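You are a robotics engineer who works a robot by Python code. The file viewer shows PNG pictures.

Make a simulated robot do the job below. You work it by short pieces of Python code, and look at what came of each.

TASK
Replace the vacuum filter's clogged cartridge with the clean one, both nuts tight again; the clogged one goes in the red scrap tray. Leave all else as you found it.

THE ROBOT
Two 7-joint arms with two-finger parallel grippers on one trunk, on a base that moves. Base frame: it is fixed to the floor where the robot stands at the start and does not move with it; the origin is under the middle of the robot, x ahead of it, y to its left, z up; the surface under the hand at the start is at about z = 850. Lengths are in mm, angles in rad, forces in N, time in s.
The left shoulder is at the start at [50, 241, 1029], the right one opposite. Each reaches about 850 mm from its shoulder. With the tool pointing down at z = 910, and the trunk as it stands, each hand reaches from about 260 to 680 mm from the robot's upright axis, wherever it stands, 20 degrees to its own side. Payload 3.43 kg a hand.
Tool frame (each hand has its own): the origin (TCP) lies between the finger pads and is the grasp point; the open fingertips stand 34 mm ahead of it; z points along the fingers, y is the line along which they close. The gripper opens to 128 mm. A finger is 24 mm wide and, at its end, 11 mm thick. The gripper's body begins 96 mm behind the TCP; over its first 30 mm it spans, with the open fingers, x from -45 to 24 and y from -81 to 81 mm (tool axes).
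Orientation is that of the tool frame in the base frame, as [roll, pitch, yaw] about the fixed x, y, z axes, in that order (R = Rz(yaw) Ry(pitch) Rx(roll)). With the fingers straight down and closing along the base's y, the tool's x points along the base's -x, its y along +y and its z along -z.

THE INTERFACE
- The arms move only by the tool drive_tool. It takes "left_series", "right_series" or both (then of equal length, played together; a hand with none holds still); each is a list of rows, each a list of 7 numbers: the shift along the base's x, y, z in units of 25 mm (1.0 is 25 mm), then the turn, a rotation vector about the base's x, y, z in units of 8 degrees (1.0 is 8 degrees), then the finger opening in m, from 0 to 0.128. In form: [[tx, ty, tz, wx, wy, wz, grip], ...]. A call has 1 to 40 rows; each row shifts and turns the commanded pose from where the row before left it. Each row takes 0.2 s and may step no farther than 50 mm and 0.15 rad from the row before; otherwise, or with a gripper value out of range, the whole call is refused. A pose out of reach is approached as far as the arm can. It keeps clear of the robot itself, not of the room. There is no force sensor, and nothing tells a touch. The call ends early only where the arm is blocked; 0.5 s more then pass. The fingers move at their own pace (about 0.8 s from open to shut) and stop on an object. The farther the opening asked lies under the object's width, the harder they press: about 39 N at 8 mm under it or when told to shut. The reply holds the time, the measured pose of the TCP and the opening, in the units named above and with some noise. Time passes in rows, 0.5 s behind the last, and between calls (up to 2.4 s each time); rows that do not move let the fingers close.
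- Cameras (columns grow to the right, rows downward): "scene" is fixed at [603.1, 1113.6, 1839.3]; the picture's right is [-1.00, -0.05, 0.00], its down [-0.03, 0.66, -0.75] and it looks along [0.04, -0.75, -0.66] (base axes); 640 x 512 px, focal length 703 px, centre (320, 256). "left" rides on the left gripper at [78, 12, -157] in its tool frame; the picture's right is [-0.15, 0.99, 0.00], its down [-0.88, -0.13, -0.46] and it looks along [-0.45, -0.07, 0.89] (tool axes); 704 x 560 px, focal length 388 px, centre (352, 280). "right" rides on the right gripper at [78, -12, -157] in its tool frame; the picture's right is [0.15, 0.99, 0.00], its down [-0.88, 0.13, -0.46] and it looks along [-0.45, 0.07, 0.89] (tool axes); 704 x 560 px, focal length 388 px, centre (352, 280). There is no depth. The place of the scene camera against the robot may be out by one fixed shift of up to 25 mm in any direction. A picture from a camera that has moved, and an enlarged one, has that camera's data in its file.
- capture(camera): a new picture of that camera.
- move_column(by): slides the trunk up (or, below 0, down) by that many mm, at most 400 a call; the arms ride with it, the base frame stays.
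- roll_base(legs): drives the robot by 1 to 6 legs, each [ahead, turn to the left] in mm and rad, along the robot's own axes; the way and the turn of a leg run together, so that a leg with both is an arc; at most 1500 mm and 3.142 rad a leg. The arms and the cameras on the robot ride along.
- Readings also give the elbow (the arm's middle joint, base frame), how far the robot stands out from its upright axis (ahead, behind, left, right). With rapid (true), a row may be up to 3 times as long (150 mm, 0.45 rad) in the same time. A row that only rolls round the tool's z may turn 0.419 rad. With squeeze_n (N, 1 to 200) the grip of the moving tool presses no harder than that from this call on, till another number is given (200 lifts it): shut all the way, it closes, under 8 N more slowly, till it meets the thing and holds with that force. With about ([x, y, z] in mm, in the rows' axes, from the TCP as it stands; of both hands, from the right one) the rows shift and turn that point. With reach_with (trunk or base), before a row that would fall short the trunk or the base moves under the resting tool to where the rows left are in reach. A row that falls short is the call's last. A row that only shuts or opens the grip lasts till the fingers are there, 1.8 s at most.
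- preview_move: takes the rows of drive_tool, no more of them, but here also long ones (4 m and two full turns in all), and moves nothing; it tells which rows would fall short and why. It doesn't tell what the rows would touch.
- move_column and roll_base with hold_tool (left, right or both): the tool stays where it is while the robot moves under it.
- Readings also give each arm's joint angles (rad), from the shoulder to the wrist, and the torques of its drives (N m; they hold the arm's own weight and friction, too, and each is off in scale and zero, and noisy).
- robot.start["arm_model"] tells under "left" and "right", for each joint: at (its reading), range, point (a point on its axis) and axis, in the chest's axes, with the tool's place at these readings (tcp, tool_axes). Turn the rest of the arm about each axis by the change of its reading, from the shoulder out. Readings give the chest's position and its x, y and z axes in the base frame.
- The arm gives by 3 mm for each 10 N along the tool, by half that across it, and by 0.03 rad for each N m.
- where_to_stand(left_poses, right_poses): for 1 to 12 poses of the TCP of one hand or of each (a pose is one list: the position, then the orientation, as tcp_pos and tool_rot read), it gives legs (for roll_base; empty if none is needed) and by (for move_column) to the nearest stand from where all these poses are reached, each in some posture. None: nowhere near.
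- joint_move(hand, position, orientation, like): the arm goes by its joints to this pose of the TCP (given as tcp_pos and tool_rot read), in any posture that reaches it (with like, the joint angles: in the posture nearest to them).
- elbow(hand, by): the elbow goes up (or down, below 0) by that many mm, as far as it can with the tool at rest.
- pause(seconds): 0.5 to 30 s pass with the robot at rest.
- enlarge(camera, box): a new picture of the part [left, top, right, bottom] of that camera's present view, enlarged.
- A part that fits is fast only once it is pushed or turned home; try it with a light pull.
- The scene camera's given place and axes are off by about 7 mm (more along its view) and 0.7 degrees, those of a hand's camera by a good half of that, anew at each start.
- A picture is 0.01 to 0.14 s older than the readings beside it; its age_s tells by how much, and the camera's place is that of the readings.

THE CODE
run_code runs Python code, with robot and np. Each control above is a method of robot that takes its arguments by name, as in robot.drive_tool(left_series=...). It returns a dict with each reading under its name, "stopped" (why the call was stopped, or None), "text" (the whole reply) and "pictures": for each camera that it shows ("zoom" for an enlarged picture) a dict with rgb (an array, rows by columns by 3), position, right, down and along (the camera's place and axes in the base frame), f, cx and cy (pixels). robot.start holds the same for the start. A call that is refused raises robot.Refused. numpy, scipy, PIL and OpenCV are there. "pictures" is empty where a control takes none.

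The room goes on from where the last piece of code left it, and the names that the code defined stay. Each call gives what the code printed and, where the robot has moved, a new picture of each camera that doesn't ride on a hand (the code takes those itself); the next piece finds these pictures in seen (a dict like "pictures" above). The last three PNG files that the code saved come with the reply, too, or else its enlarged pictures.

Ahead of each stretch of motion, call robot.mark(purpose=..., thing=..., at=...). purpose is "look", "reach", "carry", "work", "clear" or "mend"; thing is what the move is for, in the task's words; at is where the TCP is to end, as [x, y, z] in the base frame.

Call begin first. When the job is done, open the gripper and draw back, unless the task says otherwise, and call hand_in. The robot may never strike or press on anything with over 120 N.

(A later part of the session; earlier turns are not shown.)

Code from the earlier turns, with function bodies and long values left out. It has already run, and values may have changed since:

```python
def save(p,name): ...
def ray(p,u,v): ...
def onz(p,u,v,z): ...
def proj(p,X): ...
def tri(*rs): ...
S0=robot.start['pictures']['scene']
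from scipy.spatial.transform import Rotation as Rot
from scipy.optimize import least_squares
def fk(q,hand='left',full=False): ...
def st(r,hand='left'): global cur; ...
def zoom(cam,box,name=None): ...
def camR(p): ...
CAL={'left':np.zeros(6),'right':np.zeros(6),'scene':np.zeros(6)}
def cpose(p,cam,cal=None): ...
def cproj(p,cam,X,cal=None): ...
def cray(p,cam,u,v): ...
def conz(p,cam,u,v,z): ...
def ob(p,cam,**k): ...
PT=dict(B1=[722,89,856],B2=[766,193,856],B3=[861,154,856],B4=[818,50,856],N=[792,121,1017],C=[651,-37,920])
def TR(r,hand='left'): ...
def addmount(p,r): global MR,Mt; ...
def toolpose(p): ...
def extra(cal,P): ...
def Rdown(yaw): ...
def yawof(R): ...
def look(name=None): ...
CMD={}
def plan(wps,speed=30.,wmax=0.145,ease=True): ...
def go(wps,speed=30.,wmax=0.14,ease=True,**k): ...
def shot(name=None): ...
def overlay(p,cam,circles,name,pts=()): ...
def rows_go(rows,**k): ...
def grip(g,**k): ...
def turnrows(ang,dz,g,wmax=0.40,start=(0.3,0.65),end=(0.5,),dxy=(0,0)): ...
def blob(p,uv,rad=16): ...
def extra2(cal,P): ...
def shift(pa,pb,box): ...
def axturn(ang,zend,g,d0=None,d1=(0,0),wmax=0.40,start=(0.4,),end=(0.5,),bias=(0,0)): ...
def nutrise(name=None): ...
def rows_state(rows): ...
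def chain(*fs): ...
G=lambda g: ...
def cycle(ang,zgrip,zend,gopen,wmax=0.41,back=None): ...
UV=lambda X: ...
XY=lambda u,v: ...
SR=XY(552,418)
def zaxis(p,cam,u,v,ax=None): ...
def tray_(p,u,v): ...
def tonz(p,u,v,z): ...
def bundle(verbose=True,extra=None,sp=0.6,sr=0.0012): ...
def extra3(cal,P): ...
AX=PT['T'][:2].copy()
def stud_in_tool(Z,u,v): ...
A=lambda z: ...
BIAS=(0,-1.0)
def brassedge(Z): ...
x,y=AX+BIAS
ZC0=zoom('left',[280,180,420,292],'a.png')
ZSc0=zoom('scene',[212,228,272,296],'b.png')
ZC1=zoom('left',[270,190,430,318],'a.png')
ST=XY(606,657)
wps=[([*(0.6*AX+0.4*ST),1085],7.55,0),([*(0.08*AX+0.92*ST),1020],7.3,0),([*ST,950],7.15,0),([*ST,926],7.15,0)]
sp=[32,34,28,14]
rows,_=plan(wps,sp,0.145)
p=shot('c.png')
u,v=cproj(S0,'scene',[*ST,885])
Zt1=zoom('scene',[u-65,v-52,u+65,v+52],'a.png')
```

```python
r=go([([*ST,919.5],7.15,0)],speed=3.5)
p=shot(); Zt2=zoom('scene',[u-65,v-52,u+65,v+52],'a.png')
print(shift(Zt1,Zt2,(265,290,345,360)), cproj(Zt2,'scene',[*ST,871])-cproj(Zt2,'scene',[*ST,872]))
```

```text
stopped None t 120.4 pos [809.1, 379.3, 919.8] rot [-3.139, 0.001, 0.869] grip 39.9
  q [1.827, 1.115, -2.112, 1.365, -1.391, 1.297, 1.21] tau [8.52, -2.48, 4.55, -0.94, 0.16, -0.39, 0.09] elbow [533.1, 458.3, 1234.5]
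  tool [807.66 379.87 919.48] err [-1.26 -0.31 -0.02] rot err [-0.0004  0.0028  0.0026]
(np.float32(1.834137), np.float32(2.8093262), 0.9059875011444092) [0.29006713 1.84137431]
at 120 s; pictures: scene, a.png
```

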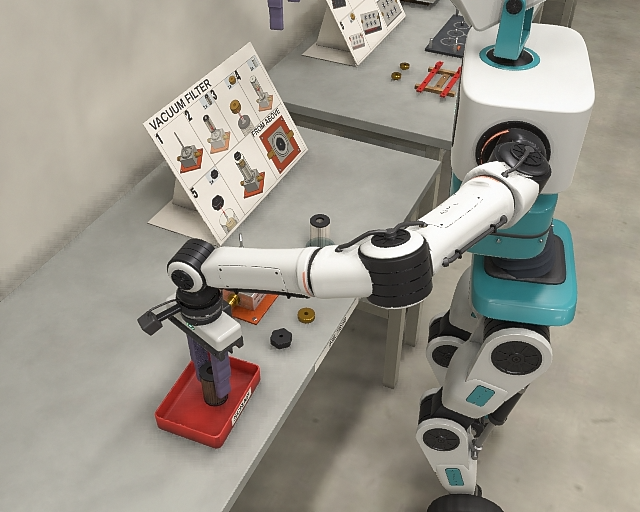

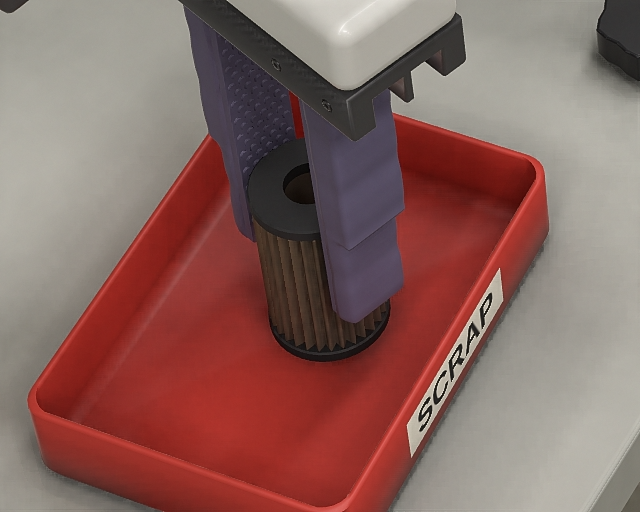

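```python
robot.mark(purpose='clear',thing='clogged cartridge',at=[*ST,985])
r=rows_go([[0,0,2.5/25,0,0,0,0.0]]+G(60))
C=PT['C'][:2]
robot.mark(purpose='reach',thing='clean cartridge',at=[*C,916])
wps=[([*ST,975],7.15,60),([*(0.8*ST+0.2*C),1035],7.05,60),([*(0.5*ST+0.5*C)+[-15,0],1048],6.85,62),([*(0.12*ST+0.88*C),1025],6.62,62),([*C,985],6.55,62),([*C,968],6.55,62)]
sp=[22,36,42,40,28,17]
rows,_=plan(wps,sp,0.145); print(len(rows),robot.preview_move(left_series=rows)['text'])
r=go(wps,speed=sp,wmax=0.145)
p=shot('c.png'); ZC3=zoom('left',[280,170,420,282],'a.png')
print(cproj(ZC3,'left',PT['C']))
```

```text
stopped None t 121.2 pos [807.3, 379.2, 918.4] rot [-3.138, 0.003, 0.861] grip 59.9
  q [1.827, 1.117, -2.112, 1.368, -1.393, 1.297, 1.204] tau [11.03, -1.68, 5.57, -0.98, 0.02, -0.1, 0.09] elbow [531.7, 457.3, 1230.8]
18 every row is in reach
stopped None t 125.3 pos [652.7, -33.7, 966.1] rot [3.141, 0.003, 0.264] grip 62.2
  q [1.873, 0.333, -1.923, 1.866, -1.354, 1.257, 1.859] tau [12.09, 0.67, 5.79, -1.49, -0.01, -0.12, 0.09] elbow [643.1, 249.9, 1289.3]
  tool [651.14 -33.66 965.12] err [-1.66  0.41 -2.88] rot err [-0.0009  0.0036 -0.0022]
[352.8830793  305.01598845]
at 125 s; pictures: scene, c.png, a.png
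```

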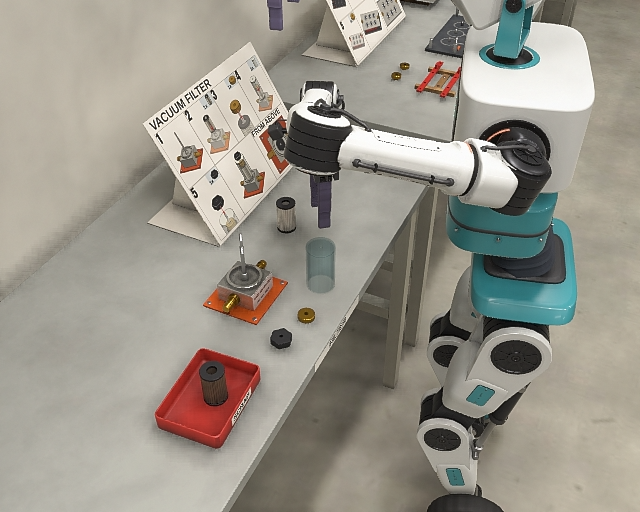

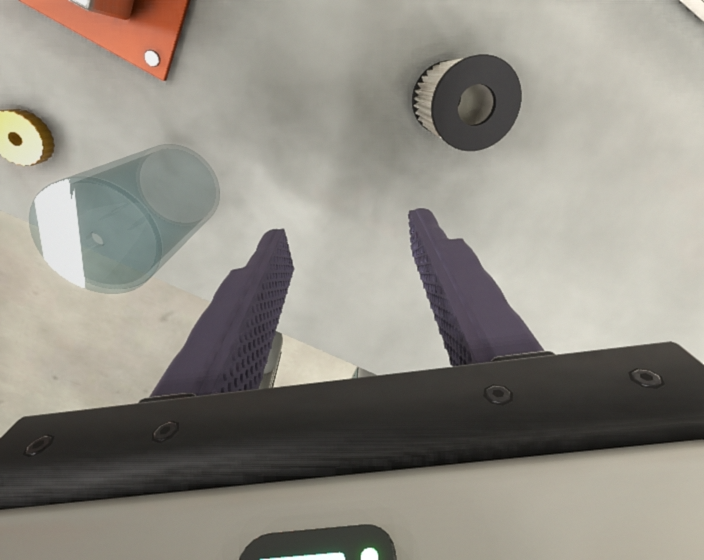

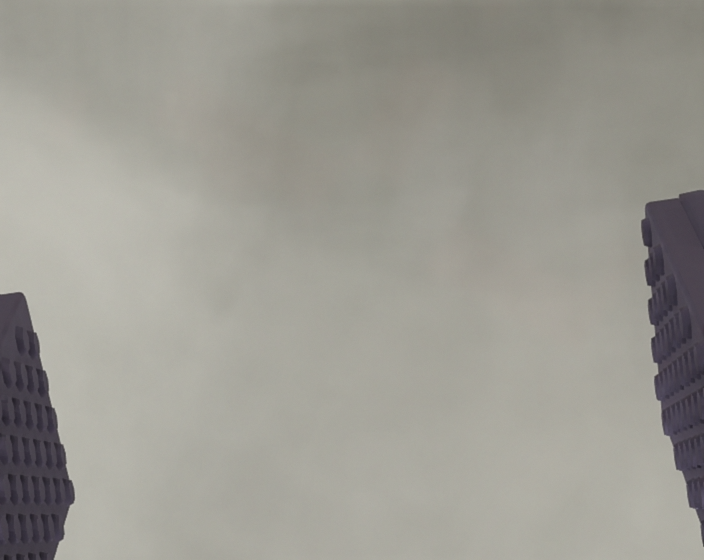

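```python
p=look(); ZC4=zoom('left',[400,45,535,160],'a.png')
ZSn=zoom('scene',[256,186,326,242],'b.png')
Rr=robot.capture(camera='right')['pictures']['right']; save(Rr,'c.png')
print(conz(p,'left',476,104,919.6), conz(seen['scene'],'scene',286,202,919.6))
```

```text
[722.44912103 -85.5134501  919.6       ] [729.02302683 -93.30065086 919.6       ]
at 125 s; pictures: a.png, b.png, c.png
```

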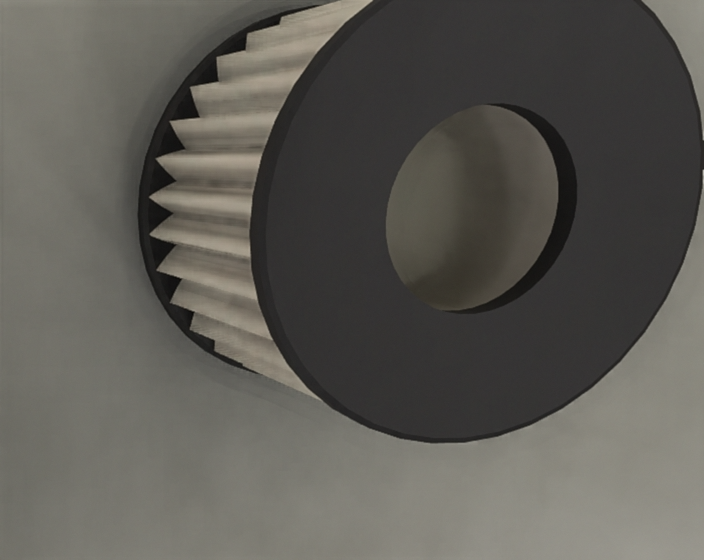

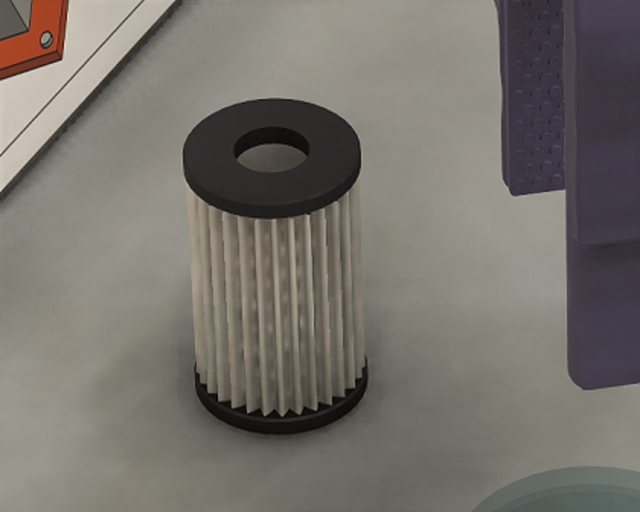

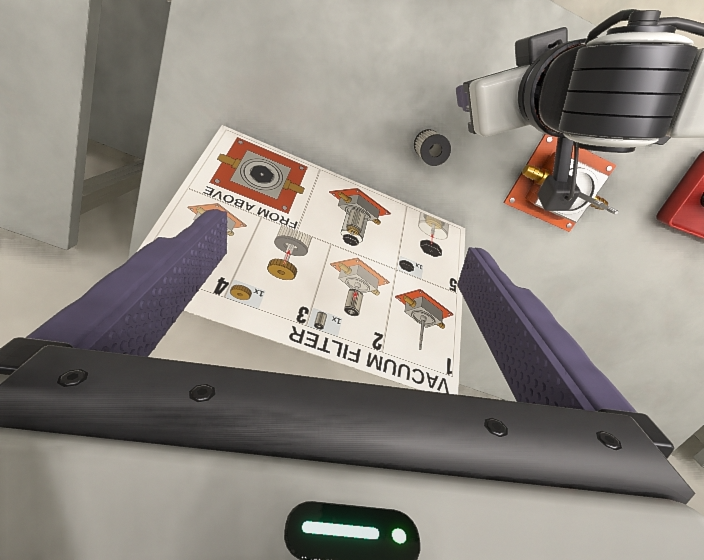

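```python
ZRc=zoom('right',[390,115,478,185],'b.png')
X,e=tri(cray(ZC4,'left',481,208),cray(ZSn,'scene',271,149)); print(X,e, cproj(ZRc,'right',X))
C=X[:2]
robot.mark(purpose='reach',thing='clean cartridge',at=[*C,916])
wps=[([*(0.15*CMD['p'][:2]+0.85*C),970],6.42,64),([*C,960],6.38,64)]
sp=[26,14]
rows,_=plan(wps,sp,0.145); print(len(rows),robot.preview_move(left_series=rows)['text'])
r=go(wps,speed=sp,wmax=0.145)
p=shot('c.png'); ZC5=zoom('left',[280,170,420,282],'a.png')
print(cproj(ZC5,'left',X))
```

```text
[729.89301324 -91.93219947 919.77520579] [np.float64(0.2295536024373083), np.float64(0.22955360243727993)] [369.50157825 284.29549721]
6 every row is in reach
stopped None t 127.2 pos [728.9, -92.0, 955.3] rot [-3.14, 0.0, 0.095] grip 69.1
  q [1.763, 0.131, -1.887, 1.401, -1.326, 1.323, 1.45] tau [14.35, 1.78, 5.84, -1.24, 0.11, 0.01, 0.06] elbow [648.4, 189.7, 1260.8]
  tool [729.35 -90.73 955.48] err [-0.54  1.21 -4.52] rot err [ 0.0006  0.0019 -0.0032]
[358.86438615 347.55751287]
at 127 s; pictures: scene, b.png, c.png, a.png
```

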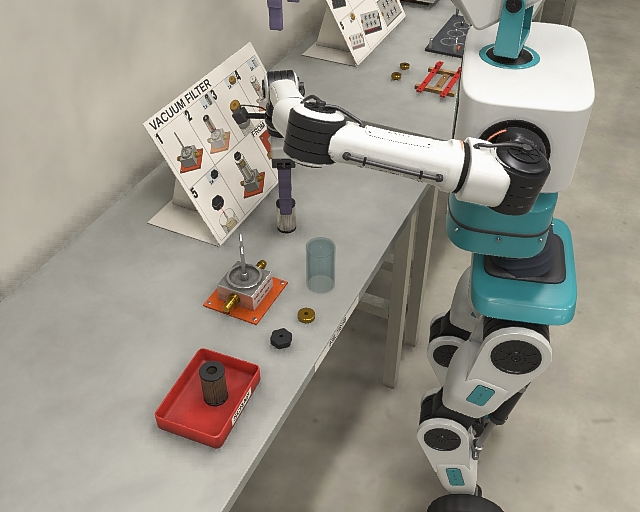

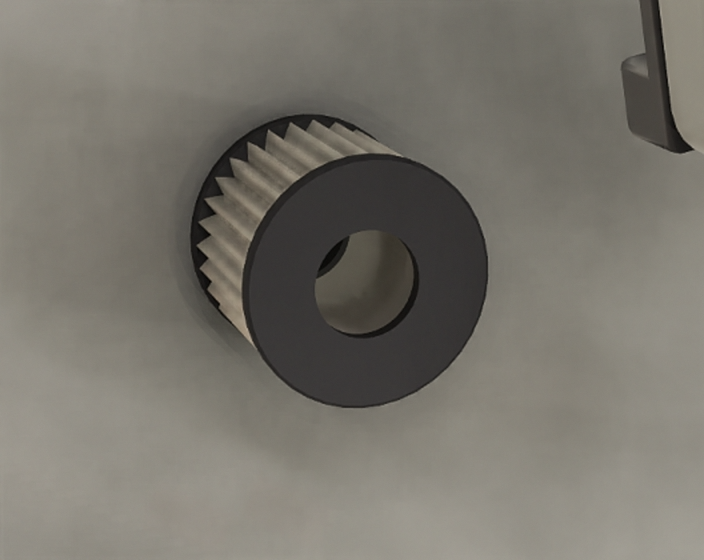

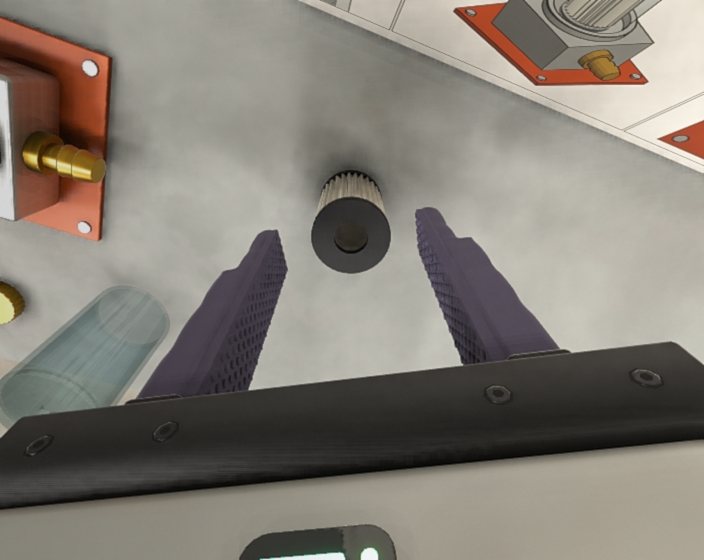

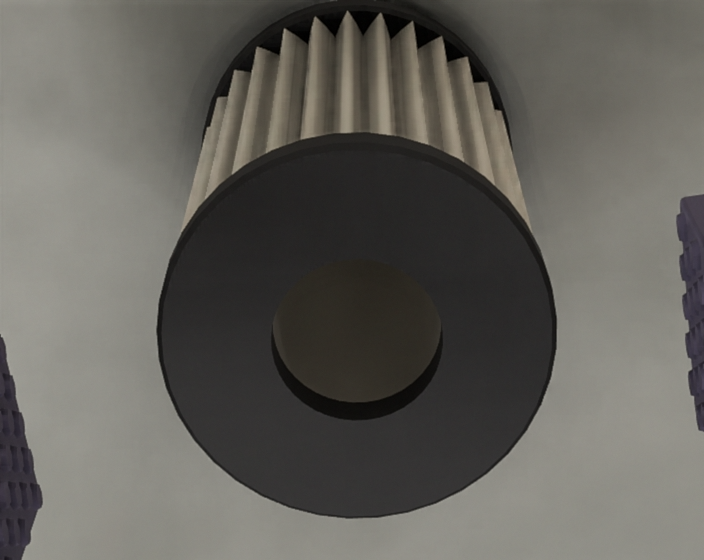

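```python
d=tonz(ZC5,357,340,955.4-919.5); print(d)
corr=(Rdown(CMD['yaw'])@np.array([d[0],d[1],0]))[:2]; print(corr)
q=CMD['p'][:2]+corr
r=go([([*q,919.5],6.38,54)],speed=18)
r=grip(0,squeeze_n=25); p=shot('c.png'); ZC6=zoom('left',[270,190,430,318],'a.png')
```

```text
[ 1.28334123  1.19873405 35.9       ]
[ 1.39320535 -1.06906823]
stopped None t 128.8 pos [732.9, -92.8, 917.7] rot [-3.138, 0.002, 0.095] grip 59.1
  q [1.691, 0.112, -1.925, 1.365, -1.372, 1.271, 1.442] tau [14.44, 0.8, 5.64, -1.27, 0.04, -0.05, 0.08] elbow [650.9, 182.4, 1239.9]
stopped None t 129.9 pos [732.8, -92.9, 917.7] rot [-3.138, 0.002, 0.095] grip 40.2
  q [1.691, 0.112, -1.925, 1.365, -1.372, 1.271, 1.442] tau [14.69, 1.13, 5.62, -1.03, 0.04, -0.12, 0.1] elbow [650.9, 182.4, 1239.9]
  tool [731.88 -91.75 916.27] err [ 0.6   1.25 -3.23] rot err [ 0.0028  0.0038 -0.0026]
at 130 s; pictures: scene, c.png, a.png
```

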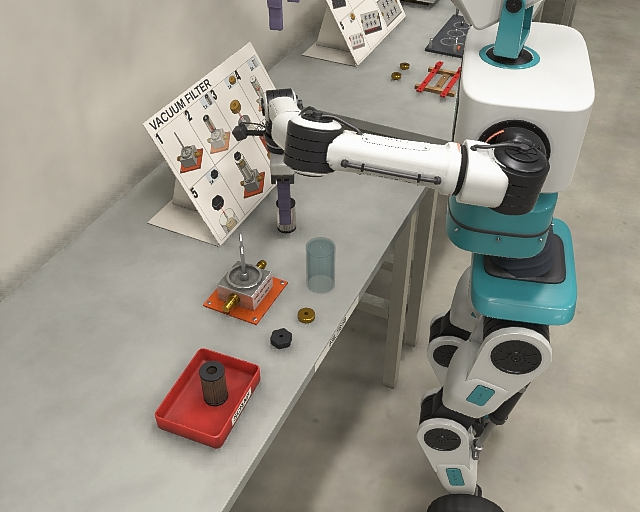

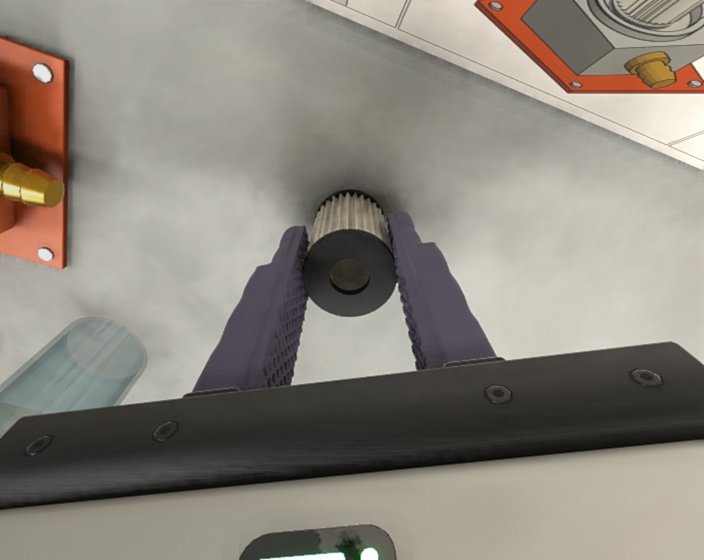

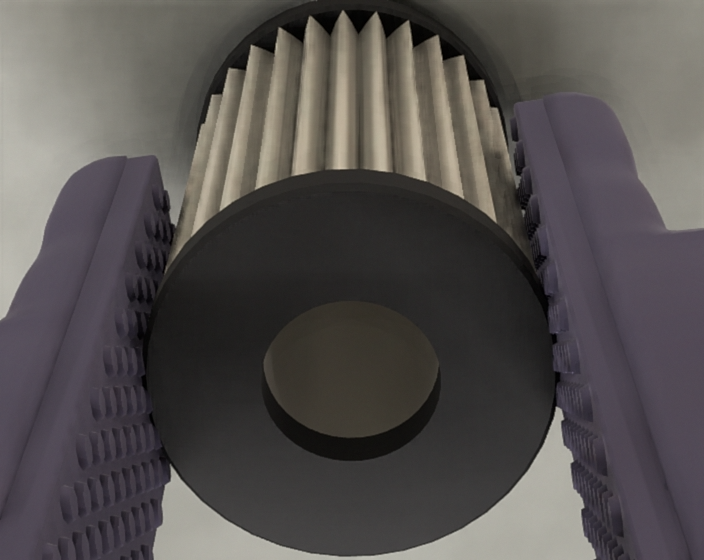

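```python
dC=tonz(ZC6,351.5,380.5,-2.5); print(dC, tonz(ZC1,348.5,367,-3.3))
def over(d,yaw,bias=(0,-1.0)): return AX+np.array(bias)-(Rdown(yaw)@np.array([d[0],d[1],0]))[:2]
YC=7.4; q=over(dC,YC)
robot.mark(purpose='carry',thing='clean cartridge onto the stud',at=[*q,962])
x,y=CMD['p'][:2]
wps=[([x,y+3,945],6.42,0),([745,-20,1015],6.75,0),([768,50,1090],7.1,0),([*(q+[-3,-10]),1100],7.35,0),([*q,1087],YC,0)]
sp=[16,32,32,26,12]
rows,_=plan(wps,sp,0.145); print(len(rows),robot.preview_move(left_series=rows)['text'])
r=go(wps,speed=sp,wmax=0.145)
p=shot('c.png'); ZC7=zoom('left',[270,190,430,318]); ZSc2=zoom('scene',[190,185,300,273],'b.png')
t,R=toolpose(p); print(shift(ZC6,ZC7,(240,170,460,480)))
overlay(ZSc2,'scene',[(A(1018),21),(A(1086),21),(A(1005.7),3)],'a.png')
```

```text
[-1.91199729  0.10826222 -2.5       ] [ 0.02641055  0.09745752 -3.3       ]
14 every row is in reach
stopped None t 133.7 pos [790.3, 123.9, 1083.9] rot [-3.139, 0.004, 1.113] grip 40.2
  q [2.053, 0.663, -1.936, 1.518, -1.19, 1.541, 2.039] tau [13.83, -0.58, 5.92, -1.92, 0.07, -0.01, 0.11] elbow [597.2, 354.2, 1322.2]
  tool [ 789.81  123.95 1084.  ] err [-2.04 -1.33 -3.  ] rot err [-0.0014  0.0056 -0.005 ]
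(np.float32(0.13735962), np.float32(-0.02822876), 0.8346100449562073)
at 134 s; pictures: scene, c.png, b.png, a.png
```

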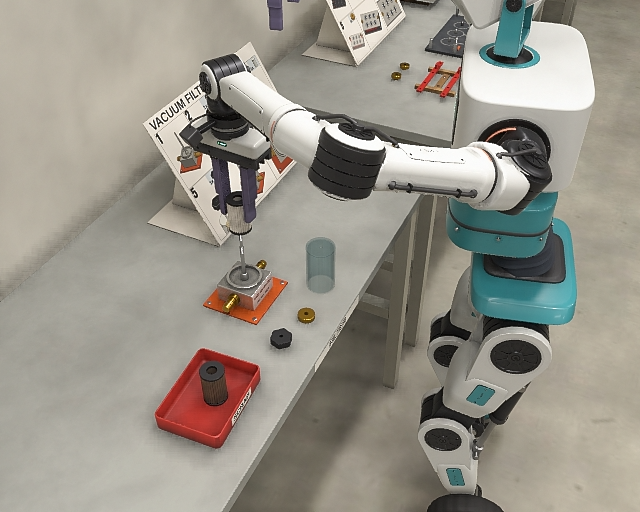

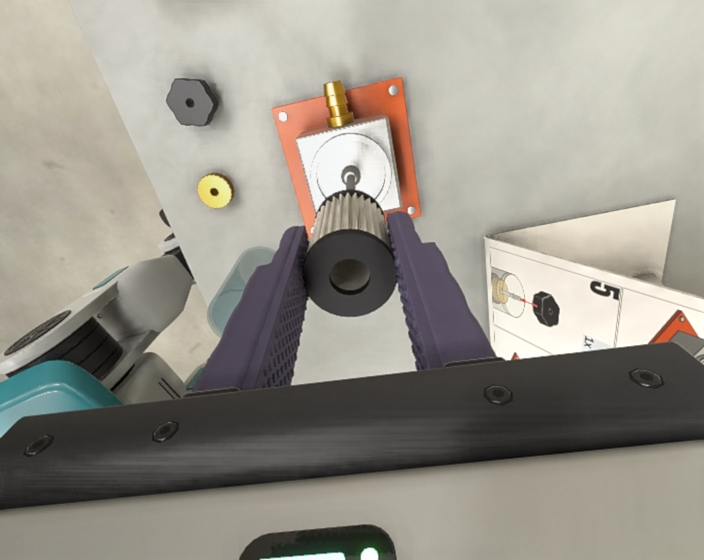

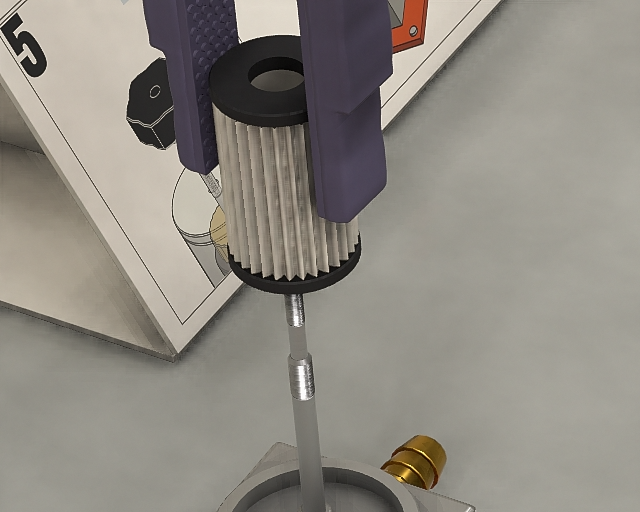

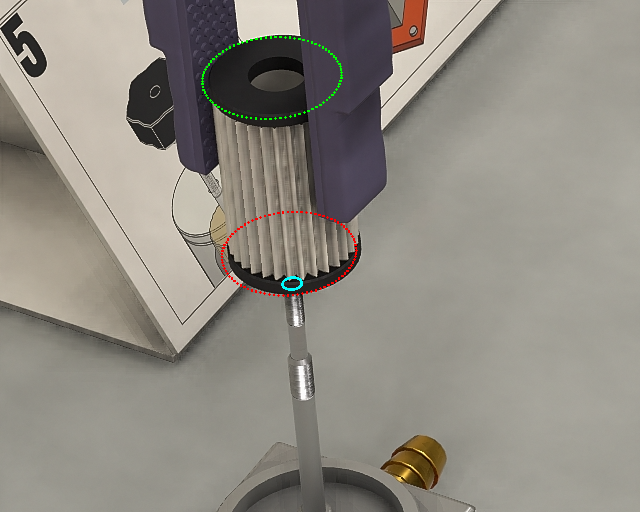

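```python
q2=q+[0.5,0]
r=go([([*q2,1062],YC,0),([*q2,986],YC,0)],speed=[12,20])
p=shot(); ZC8=zoom('left',[270,190,430,318],'b.png'); ZSc3=zoom('scene',[205,218,285,296])
z=(toolpose(p)[0][2]+cur['left_tcp_pos'][2])/2
overlay(ZSc3,'scene',[(A(z+2.5-68.7),21),(A(z+2.5),21)],'a.png')
print(cproj(ZC8,'left',PT['T']))
```

```text
stopped None t 135.5 pos [790.8, 126.0, 982.9] rot [-3.138, 0.004, 1.113] grip 40.2
  q [1.906, 0.681, -2.025, 1.59, -1.304, 1.339, 2.079] tau [14.0, -0.18, 5.89, -1.31, 0.01, -0.1, 0.13] elbow [608.3, 355.9, 1283.0]
  tool [789.43 126.86 982.41] err [-2.93  1.58 -3.59] rot err [-0.0028  0.0035 -0.0043]
[377.7540136  478.19666265]
at 136 s; pictures: scene, b.png, a.png
```

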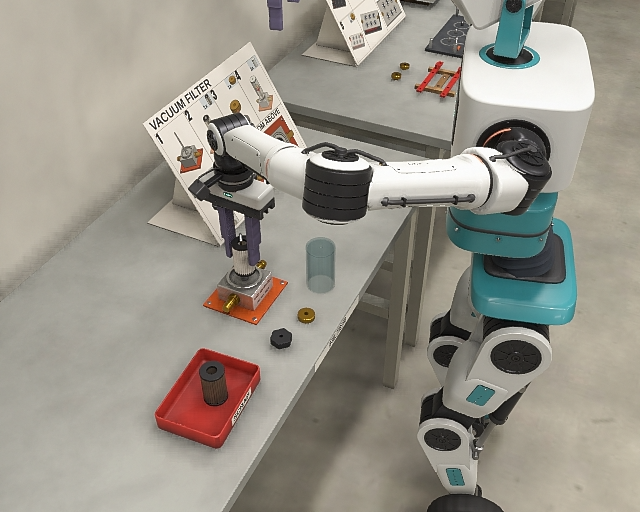

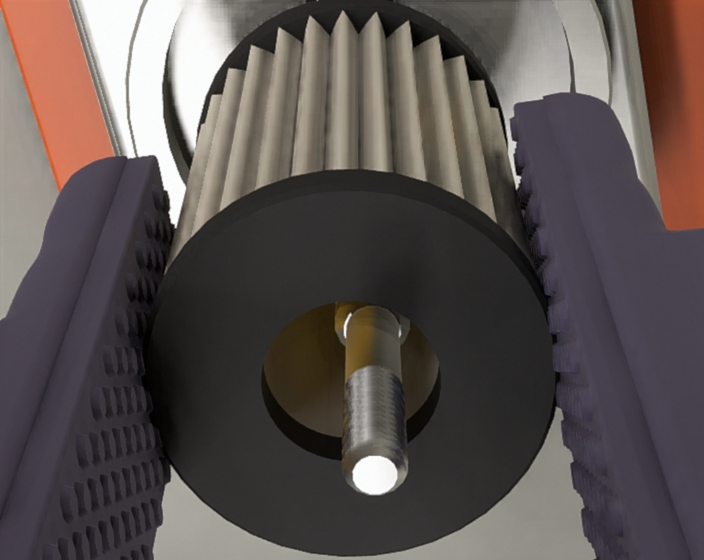

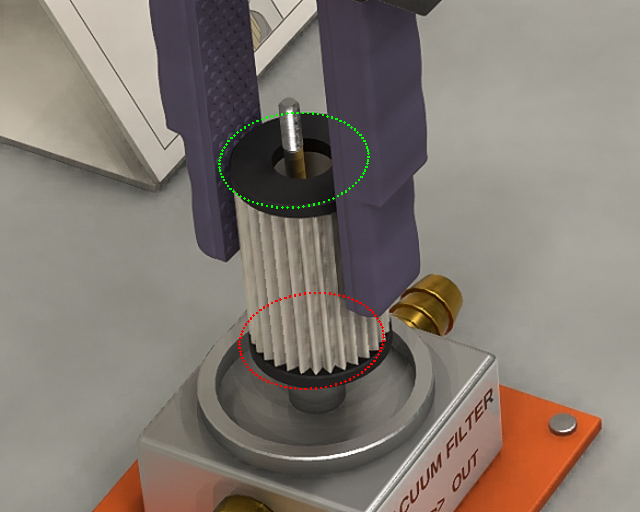

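```python
s=stud_in_tool(ZC8,375,474); print(s)
corr=(Rdown(YC)@np.array([s[0]-dC[0],s[1]-dC[1],0]))[:2]; print(corr)
q3=q2+corr
r=go([([*q3,982],YC,0),([*q3,962],YC,0)],speed=[3,5])
p=shot(); ZC9=zoom('left',[270,190,430,318],'b.png'); ZSc4=zoom('scene',[212,228,272,296],'a.png')
print(shift(ZC6,ZC9,(160,170,300,480)))
```

```text
[ -1.12918424   2.30715969 -23.06061026]
[ 2.31946753 -0.26080019]
stopped None t 137.2 pos [792.1, 124.1, 961.3] rot [-3.138, 0.002, 1.113] grip 40.2
  q [1.862, 0.667, -2.035, 1.571, -1.33, 1.3, 2.077] tau [12.61, -0.36, 5.46, -1.57, -0.34, -0.87, 0.11] elbow [613.0, 350.7, 1273.1]
  tool [791.95 125.35 960.31] err [-2.73  0.33 -1.69] rot err [ 0.0037  0.0037 -0.0036]
(np.float32(-0.14970398), np.float32(0.08911133), 0.8784186840057373)
at 137 s; pictures: scene, b.png, a.png
```

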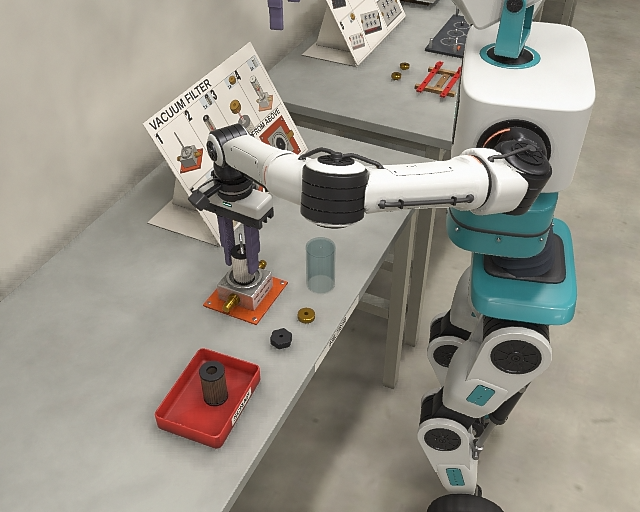

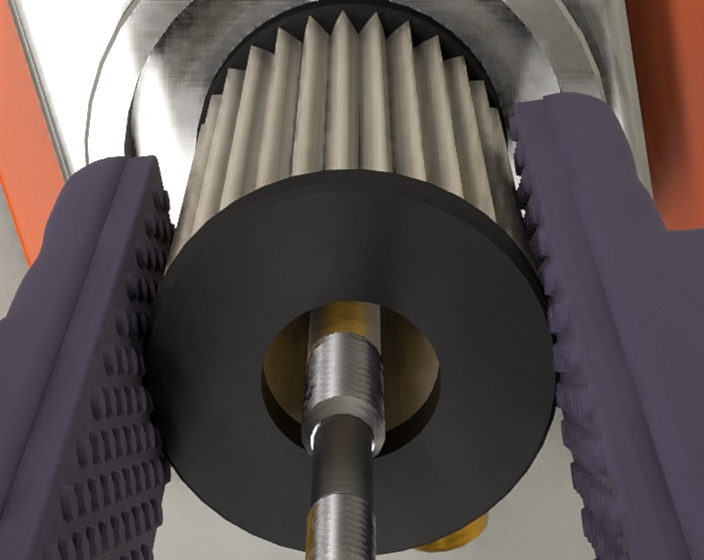

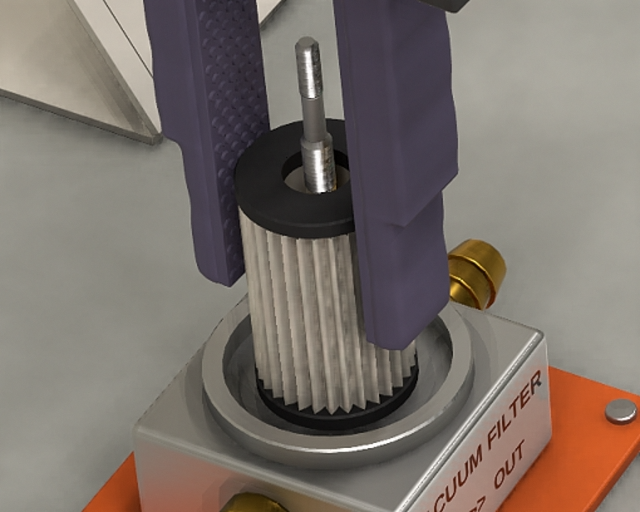

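```python
robot.mark(purpose='work',thing='clean cartridge (press home)',at=[*q3,961])
r=go([([q3[0]-1.5,q3[1],958.5],YC,0)],speed=4)
p=shot(); ZSc5=zoom('scene',[212,228,272,296])
print('moved',shift(ZSc4,ZSc5,(235,130,300,260)),shift(ZSc4,ZSc5,(260,380,380,435)))
robot.mark(purpose='clear',thing='clean cartridge',at=[*AX,1045])
r=rows_go([[0,0,4.5/25,0,0,0,0.0]]+G(60))
p=shot(); ZSc6=zoom('scene',[212,228,272,296],'a.png'); ZC10=zoom('left',[270,190,430,318],'b.png')
print('vs old',shift(ZSc0,ZSc6,(238,120,345,235)))
```

```text
stopped None t 137.7 pos [792.0, 124.2, 961.3] rot [-3.141, 0.002, 1.113] grip 40.2
  q [1.862, 0.67, -2.035, 1.573, -1.333, 1.299, 2.077] tau [9.79, -1.19, 4.08, -1.02, -0.03, -0.82, 0.09] elbow [614.7, 353.4, 1270.0]
  tool [792.07 126.26 961.84] err [-1.1   1.24  3.34] rot err [-0.0015  0.0037 -0.003 ]
moved (np.float32(0.21481323), np.float32(0.16360474), 0.9930287599563599) (np.float32(0.074279785), np.float32(0.0708313), 0.9960743188858032)
stopped None t 138.6 pos [792.1, 124.1, 961.0] rot [-3.141, 0.002, 1.113] grip 60.2
  q [1.864, 0.672, -2.033, 1.576, -1.333, 1.299, 2.08] tau [14.18, -0.31, 5.92, -1.16, 0.01, -0.05, 0.11] elbow [614.7, 353.4, 1270.0]
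  tool [792.17 126.1  961.56] err [-1.01  1.08 -1.44] rot err [-0.0015  0.0044 -0.0028]
vs old (np.float32(0.05105591), np.float32(-0.9090729), 0.8799903392791748)
at 139 s; pictures: scene, a.png, b.png
```

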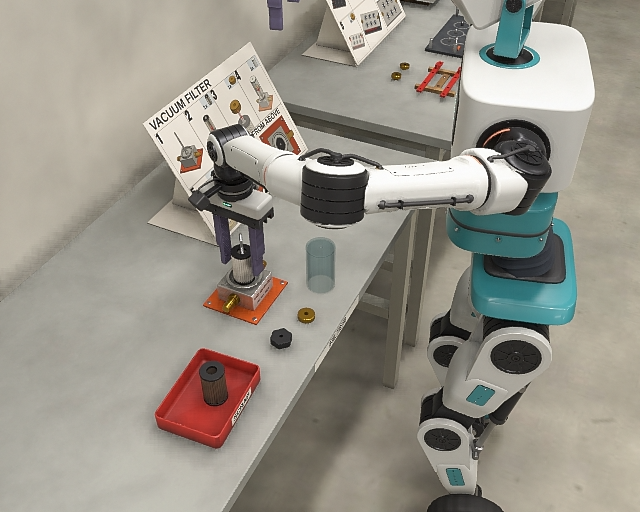

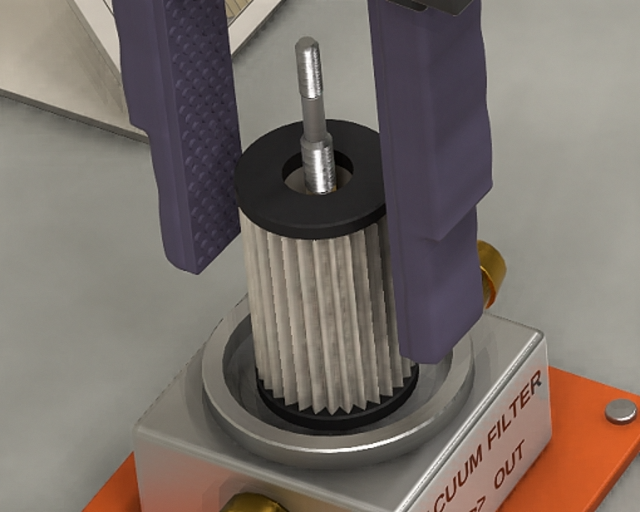

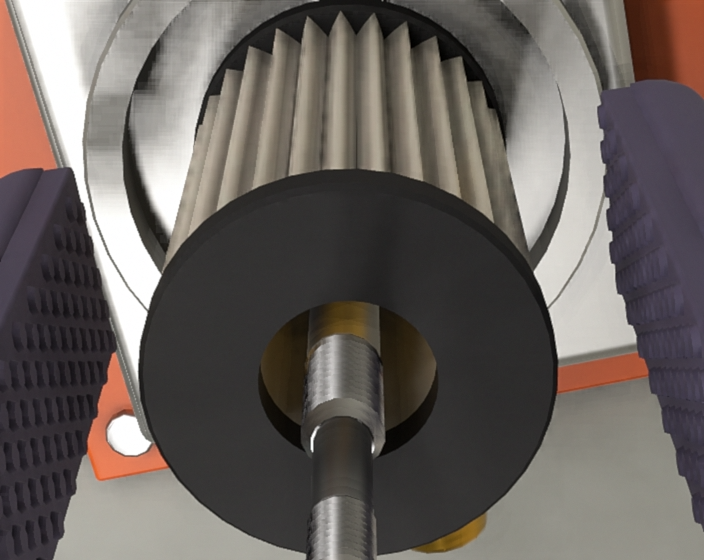

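```python
robot.mark(purpose='reach',thing='brass nut',at=[*SR,886])
x,y=CMD['p'][:2]; qb=np.array([668.6,179.2])
wps=[([x,y,1046],YC,60),([*(0.6*AX+0.4*SR),1048],7.3,56),([*(0.1*AX+0.9*SR),985],7.15,50),([*qb,935],7.1,48),([*qb,912],7.1,48)]
r=go(wps,speed=[24,28,32,28,16],wmax=0.145,squeeze_n=200)
p=shot('c.png'); ZQ4=zoom('left',[290,185,410,281],'a.png')
u,v=cproj(S0,'scene',[*SR,865]); Zq3=zoom('scene',[u-35,v-28,u+35,v+28],'b.png')
```

```text
stopped None t 141.7 pos [666.9, 176.9, 909.5] rot [-3.137, -0.002, 0.811] grip 48.1
  q [1.878, 0.995, -2.152, 2.121, -1.593, 1.215, 2.04] tau [9.34, -1.54, 5.44, -0.3, 0.11, -0.03, 0.06] elbow [554.3, 432.6, 1251.9]
  tool [666.49 176.9  908.94] err [-2.11 -2.3  -3.06] rot err [ 0.002   0.0041 -0.0055]
at 142 s; pictures: scene, c.png, a.png, b.png
```

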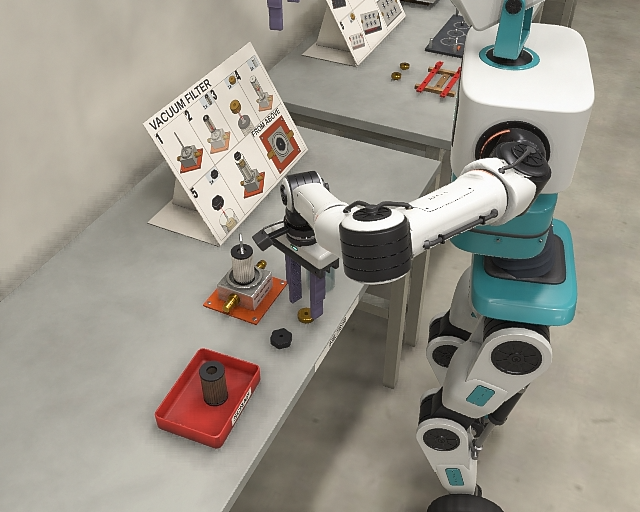

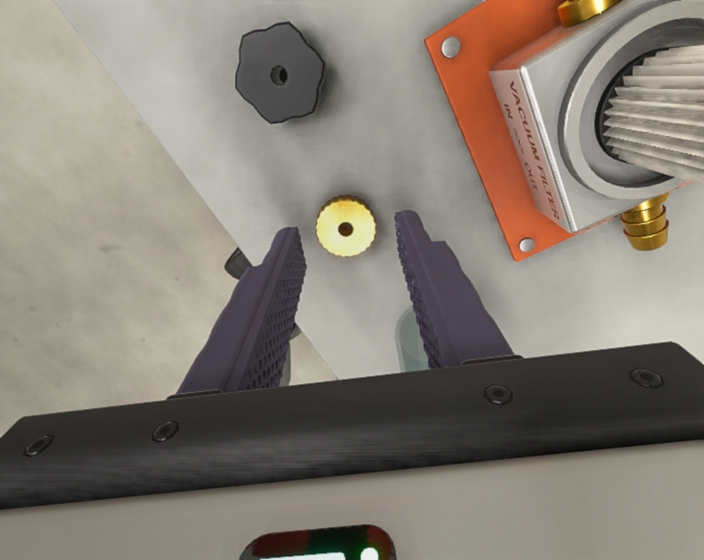

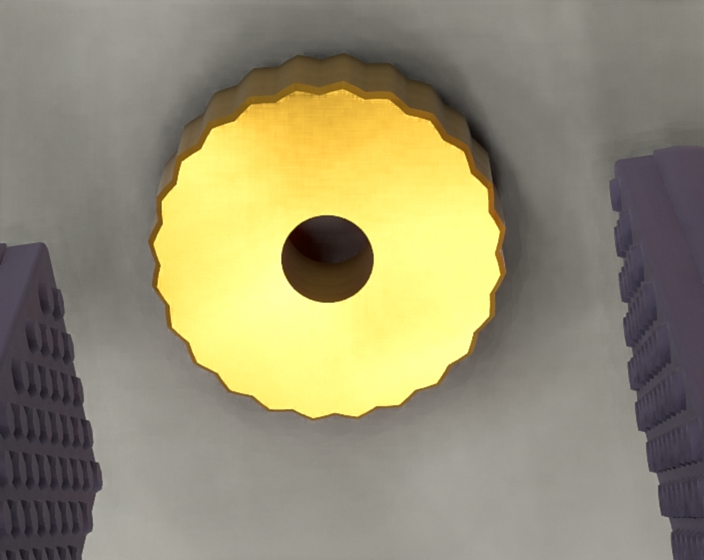

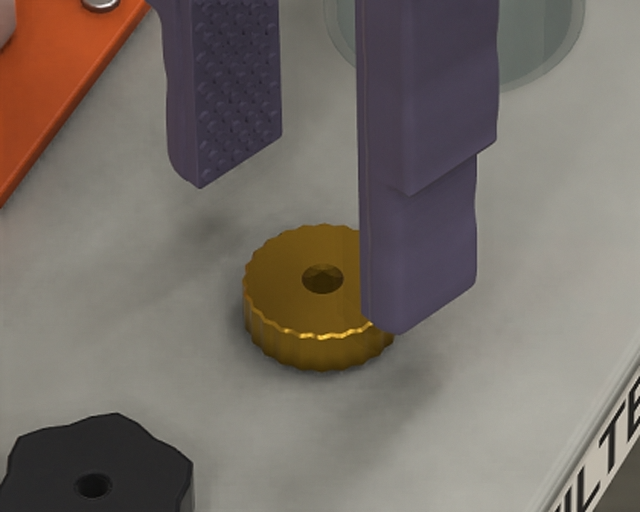

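```python
d=tonz(ZQ4,327.5,258.5,48.2); corr=(Rdown(CMD['yaw'])@np.array([d[0],d[1],0]))[:2]; print(d,corr)
qb2=qb+corr*0.8
r=go([([*qb2,900],7.1,46),([*qb2,889],7.1,44)],speed=[12,7])
p=shot(); ZQ5=zoom('left',[290,205,410,301],'a.png')
```

```text
[ 2.11654415 -1.70339315 48.2       ] [0.20715238 2.70894726]
stopped None t 143.0 pos [668.0, 179.9, 885.9] rot [-3.137, -0.002, 0.811] grip 44.1
  q [1.831, 0.979, -2.187, 2.1, -1.644, 1.159, 2.047] tau [10.12, -0.31, 5.25, 0.43, -0.01, -0.04, 0.11] elbow [562.0, 428.5, 1245.1]
  tool [667.59 180.07 886.69] err [-1.18 -1.3  -2.31] rot err [ 0.0033  0.0044 -0.0065]
at 143 s; pictures: scene, a.png
```

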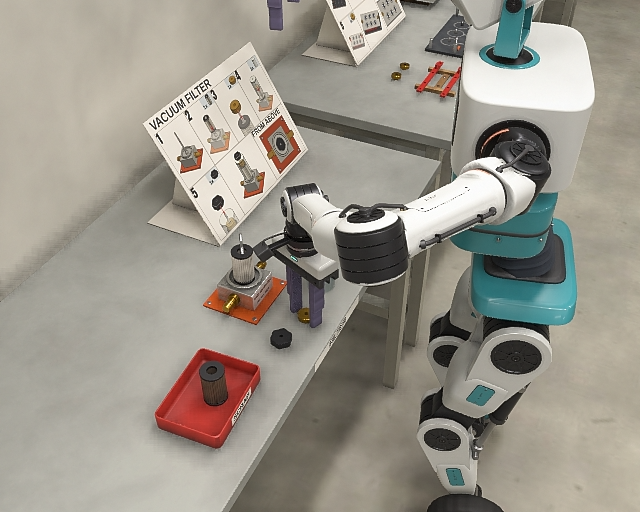

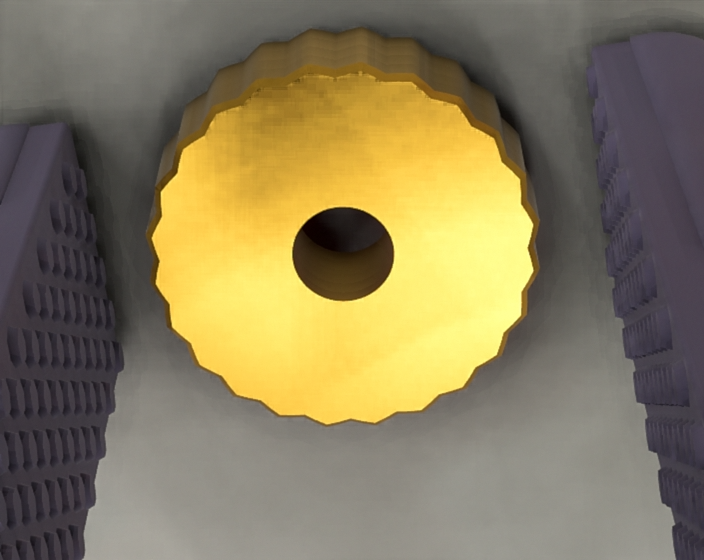

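```python
print(tonz(ZQ5,343.5,254,25.3))
r=grip(0); p=shot(); ZQ6=zoom('left',[290,205,410,301])
dx,dy,_=shift(ZQ5,ZQ6,(270,185,420,325)); dB=tonz(ZQ6,343.5+dx,254+dy,25.3); print(dx,dy,dB)
YB=8.05; q=over(dB,YB,(0.8,-0.8))
robot.mark(purpose='carry',thing='brass nut onto the stud',at=[*q,1005])
x,y=CMD['p'][:2]
wps=[([x,y,925],7.12,0),([*(0.15*AX+0.85*SR),1010],7.55,0),([*(0.6*AX+0.4*SR),1062],7.85,0),([*q,1064],YB,0),([*q,1051],YB,0)]
r=go(wps,speed=[18,30,28,24,8],wmax=0.145)
p=shot('c.png'); ZQ7=zoom('left',[290,205,410,301]); ZSd=zoom('scene',[210,200,280,256],'b.png')
ZQ7b=zoom('left',[235,65,465,248],'a.png')
print(shift(ZQ6,ZQ7,(270,185,420,325)))
for n in ('B1','B2','B3','B4'): print(n,cproj(ZQ7b,'left',PT[n]).round(1))
```

```text
[ 0.06669446 -0.41357675 25.3       ]
stopped None t 144.1 pos [668.0, 179.9, 886.0] rot [-3.137, -0.002, 0.811] grip 33.0
  q [1.831, 0.981, -2.187, 2.1, -1.644, 1.159, 2.047] tau [9.75, -0.52, 5.15, 0.21, 0.05, -0.04, 0.1] elbow [561.2, 432.0, 1242.2]
  tool [667.7  180.01 886.69] err [-1.06 -1.36 -2.31] rot err [ 0.003   0.0043 -0.0067]
5.073242 -0.03892517 [-3.85199985e-03  1.06358173e-02  2.53000000e+01]
stopped None t 147.0 pos [792.6, 123.3, 1046.6] rot [3.137, 0.003, 1.76] grip 33.0
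  q [2.023, 0.665, -2.002, 1.555, -1.216, 1.442, 2.698] tau [13.69, -0.41, 5.88, -1.82, 0.02, -0.09, 0.11] elbow [598.9, 353.4, 1314.4]
  tool [ 792.47  124.63 1047.4 ] err [ 0.56  0.91 -3.6 ] rot err [ 0.0007 -0.0024 -0.0065]
(np.float32(68.2742), np.float32(-117.00146), 0.4547302722930908)
B1 [111.5 437.6]
B2 [255.9  56.7]
B3 [596.2 230.3]
B4 [418.  569.1]
at 147 s; pictures: scene, c.png, b.png, a.png
```

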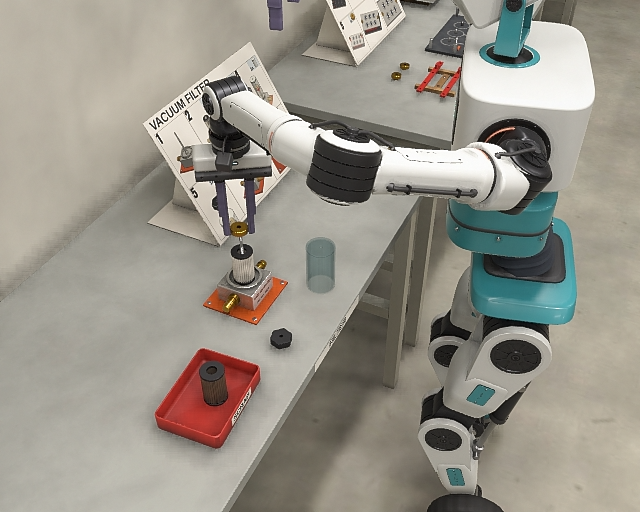

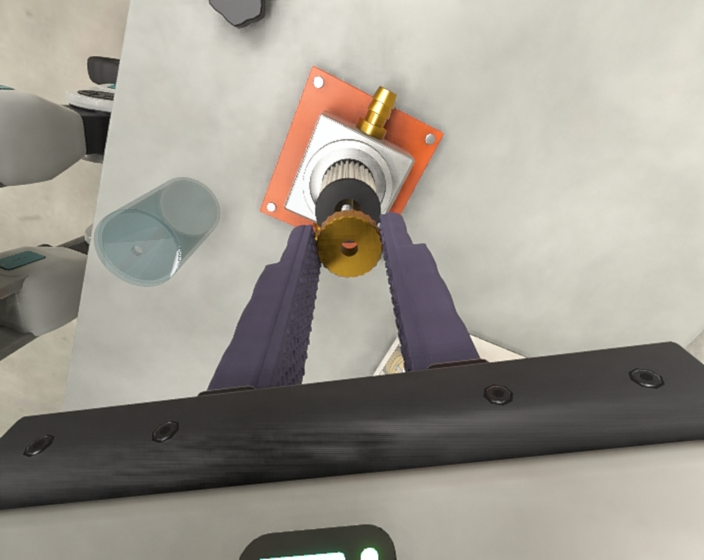

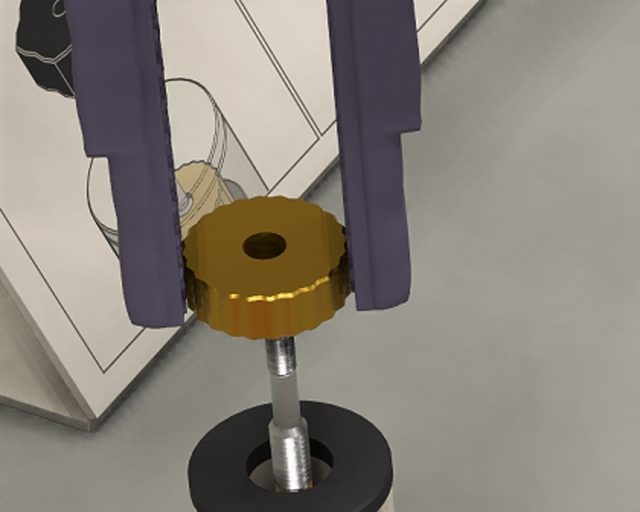

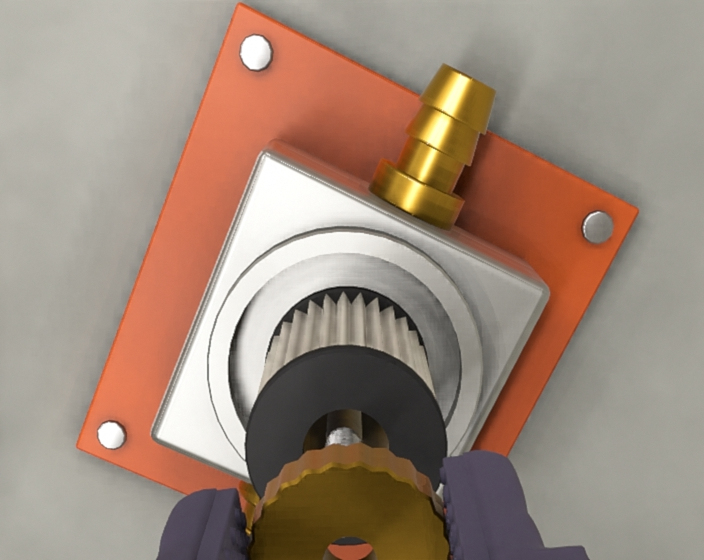

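```python
def locate(p,obs,scene=None,r=None):
    """refine tool pose: obs=[(pic,Xworld,uv)], scene=[(pic,Xtool,uv)]"""
    r=r or cur
    t0,R0=toolpose(p); t1,R1=TR(r)
    tm=(t0+t1)/2; Rm=Rot.from_matrix([R0,R1]).mean().as_matrix()
    Rc=MR@Rot.from_rotvec(CAL['left'][3:]).as_matrix(); oc=Mt+MR@CAL['left'][:3]
    def res(x):
        t=tm+x[:3]; R=Rot.from_rotvec(x[3:]).as_matrix()@Rm; out=list(x[:3]/[0.9,0.9,0.6])+list(x[3:]/0.002)
        for Z,X,uv in obs:
            w=(np.array(X)-(t+R@oc))@(R@Rc); e=np.array([Z['cx']+Z['f']*w[0]/w[2],Z['cy']+Z['f']*w[1]/w[2]])-uv
            out+=list(e/(Z['f']/388)/0.2)
        for Z,X,uv in (scene or []):
            out+=list((cproj(Z,'scene',t+R@np.array(X))-uv)/(Z['f']/703)/0.2)
        return np.array(out)
    s=least_squares(res,np.zeros(6)); print('  res',s.fun.round(1))
    return tm+s.x[:3],Rot.from_rotvec(s.x[3:]).as_matrix()@Rm
obsb=[(ZQ7b,PT['B1'],(111.5,435)),(ZQ7b,PT['B2'],(256,52)),(ZQ7b,PT['B3'],(597.5,227))]
t,R=locate(p,obsb); print(t,(t+R@[dB[0],dB[1],36])[:2]-AX)
t,R=locate(p,obsb,[(ZSd,dB,(264.5,245))]); off=(t+R@[dB[0],dB[1],36])[:2]-AX; print(t,off)
save(ZQ7,'a.png')
```

```text
res [-0.4 -0.1 -0.3 -0.1  0.2  0.1 -0.3 -0.2  0.2  0.6  0.  -0.5]
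[ 792.18244525  123.88917744 1046.81174688] [ 1.1943578  -0.65880268]
  res [-0.4 -0.1 -0.4 -0.1  0.3  0.1 -0.3 -0.2  0.2  0.6  0.  -0.4  0.1 -0.1]
[ 792.20988595  123.9140196  1046.77723039] [ 1.21714072 -0.63893292]
at 147 s; pictures: a.png
```

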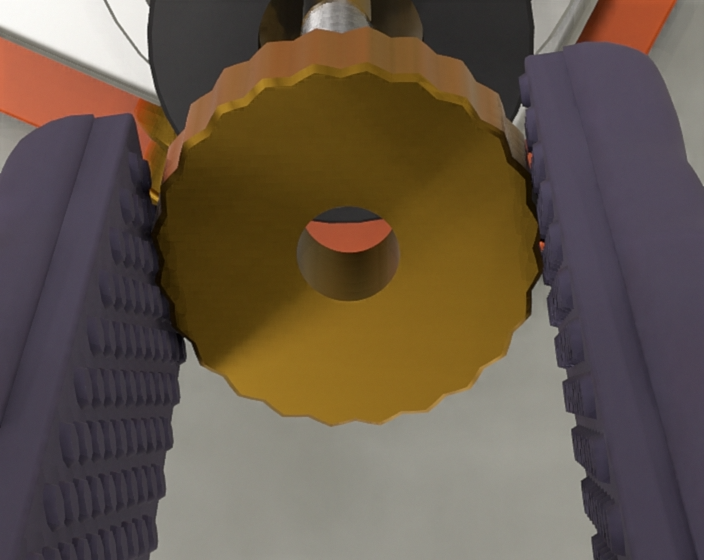

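```python
q2=q-off*0.95
r=go([([*q2,1049.5],YB,0),([*q2,1037],YB,0)],speed=[2,4])
p=shot(); ZQ8=zoom('left',[290,205,410,301],'a.png'); ZSd2=zoom('scene',[210,200,280,256],'b.png')
```

```text
stopped None t 148.6 pos [789.3, 123.3, 1033.6] rot [3.14, 0.002, 1.76] grip 33.0
  q [2.004, 0.67, -2.011, 1.573, -1.234, 1.417, 2.71] tau [13.75, -0.27, 5.79, -1.65, -0.02, -0.14, 0.14] elbow [600.3, 353.1, 1309.0]
  tool [ 790.56  124.79 1033.76] err [-0.2   0.46 -3.24] rot err [-0.0013 -0.0033 -0.0058]
at 149 s; pictures: scene, a.png, b.png
```

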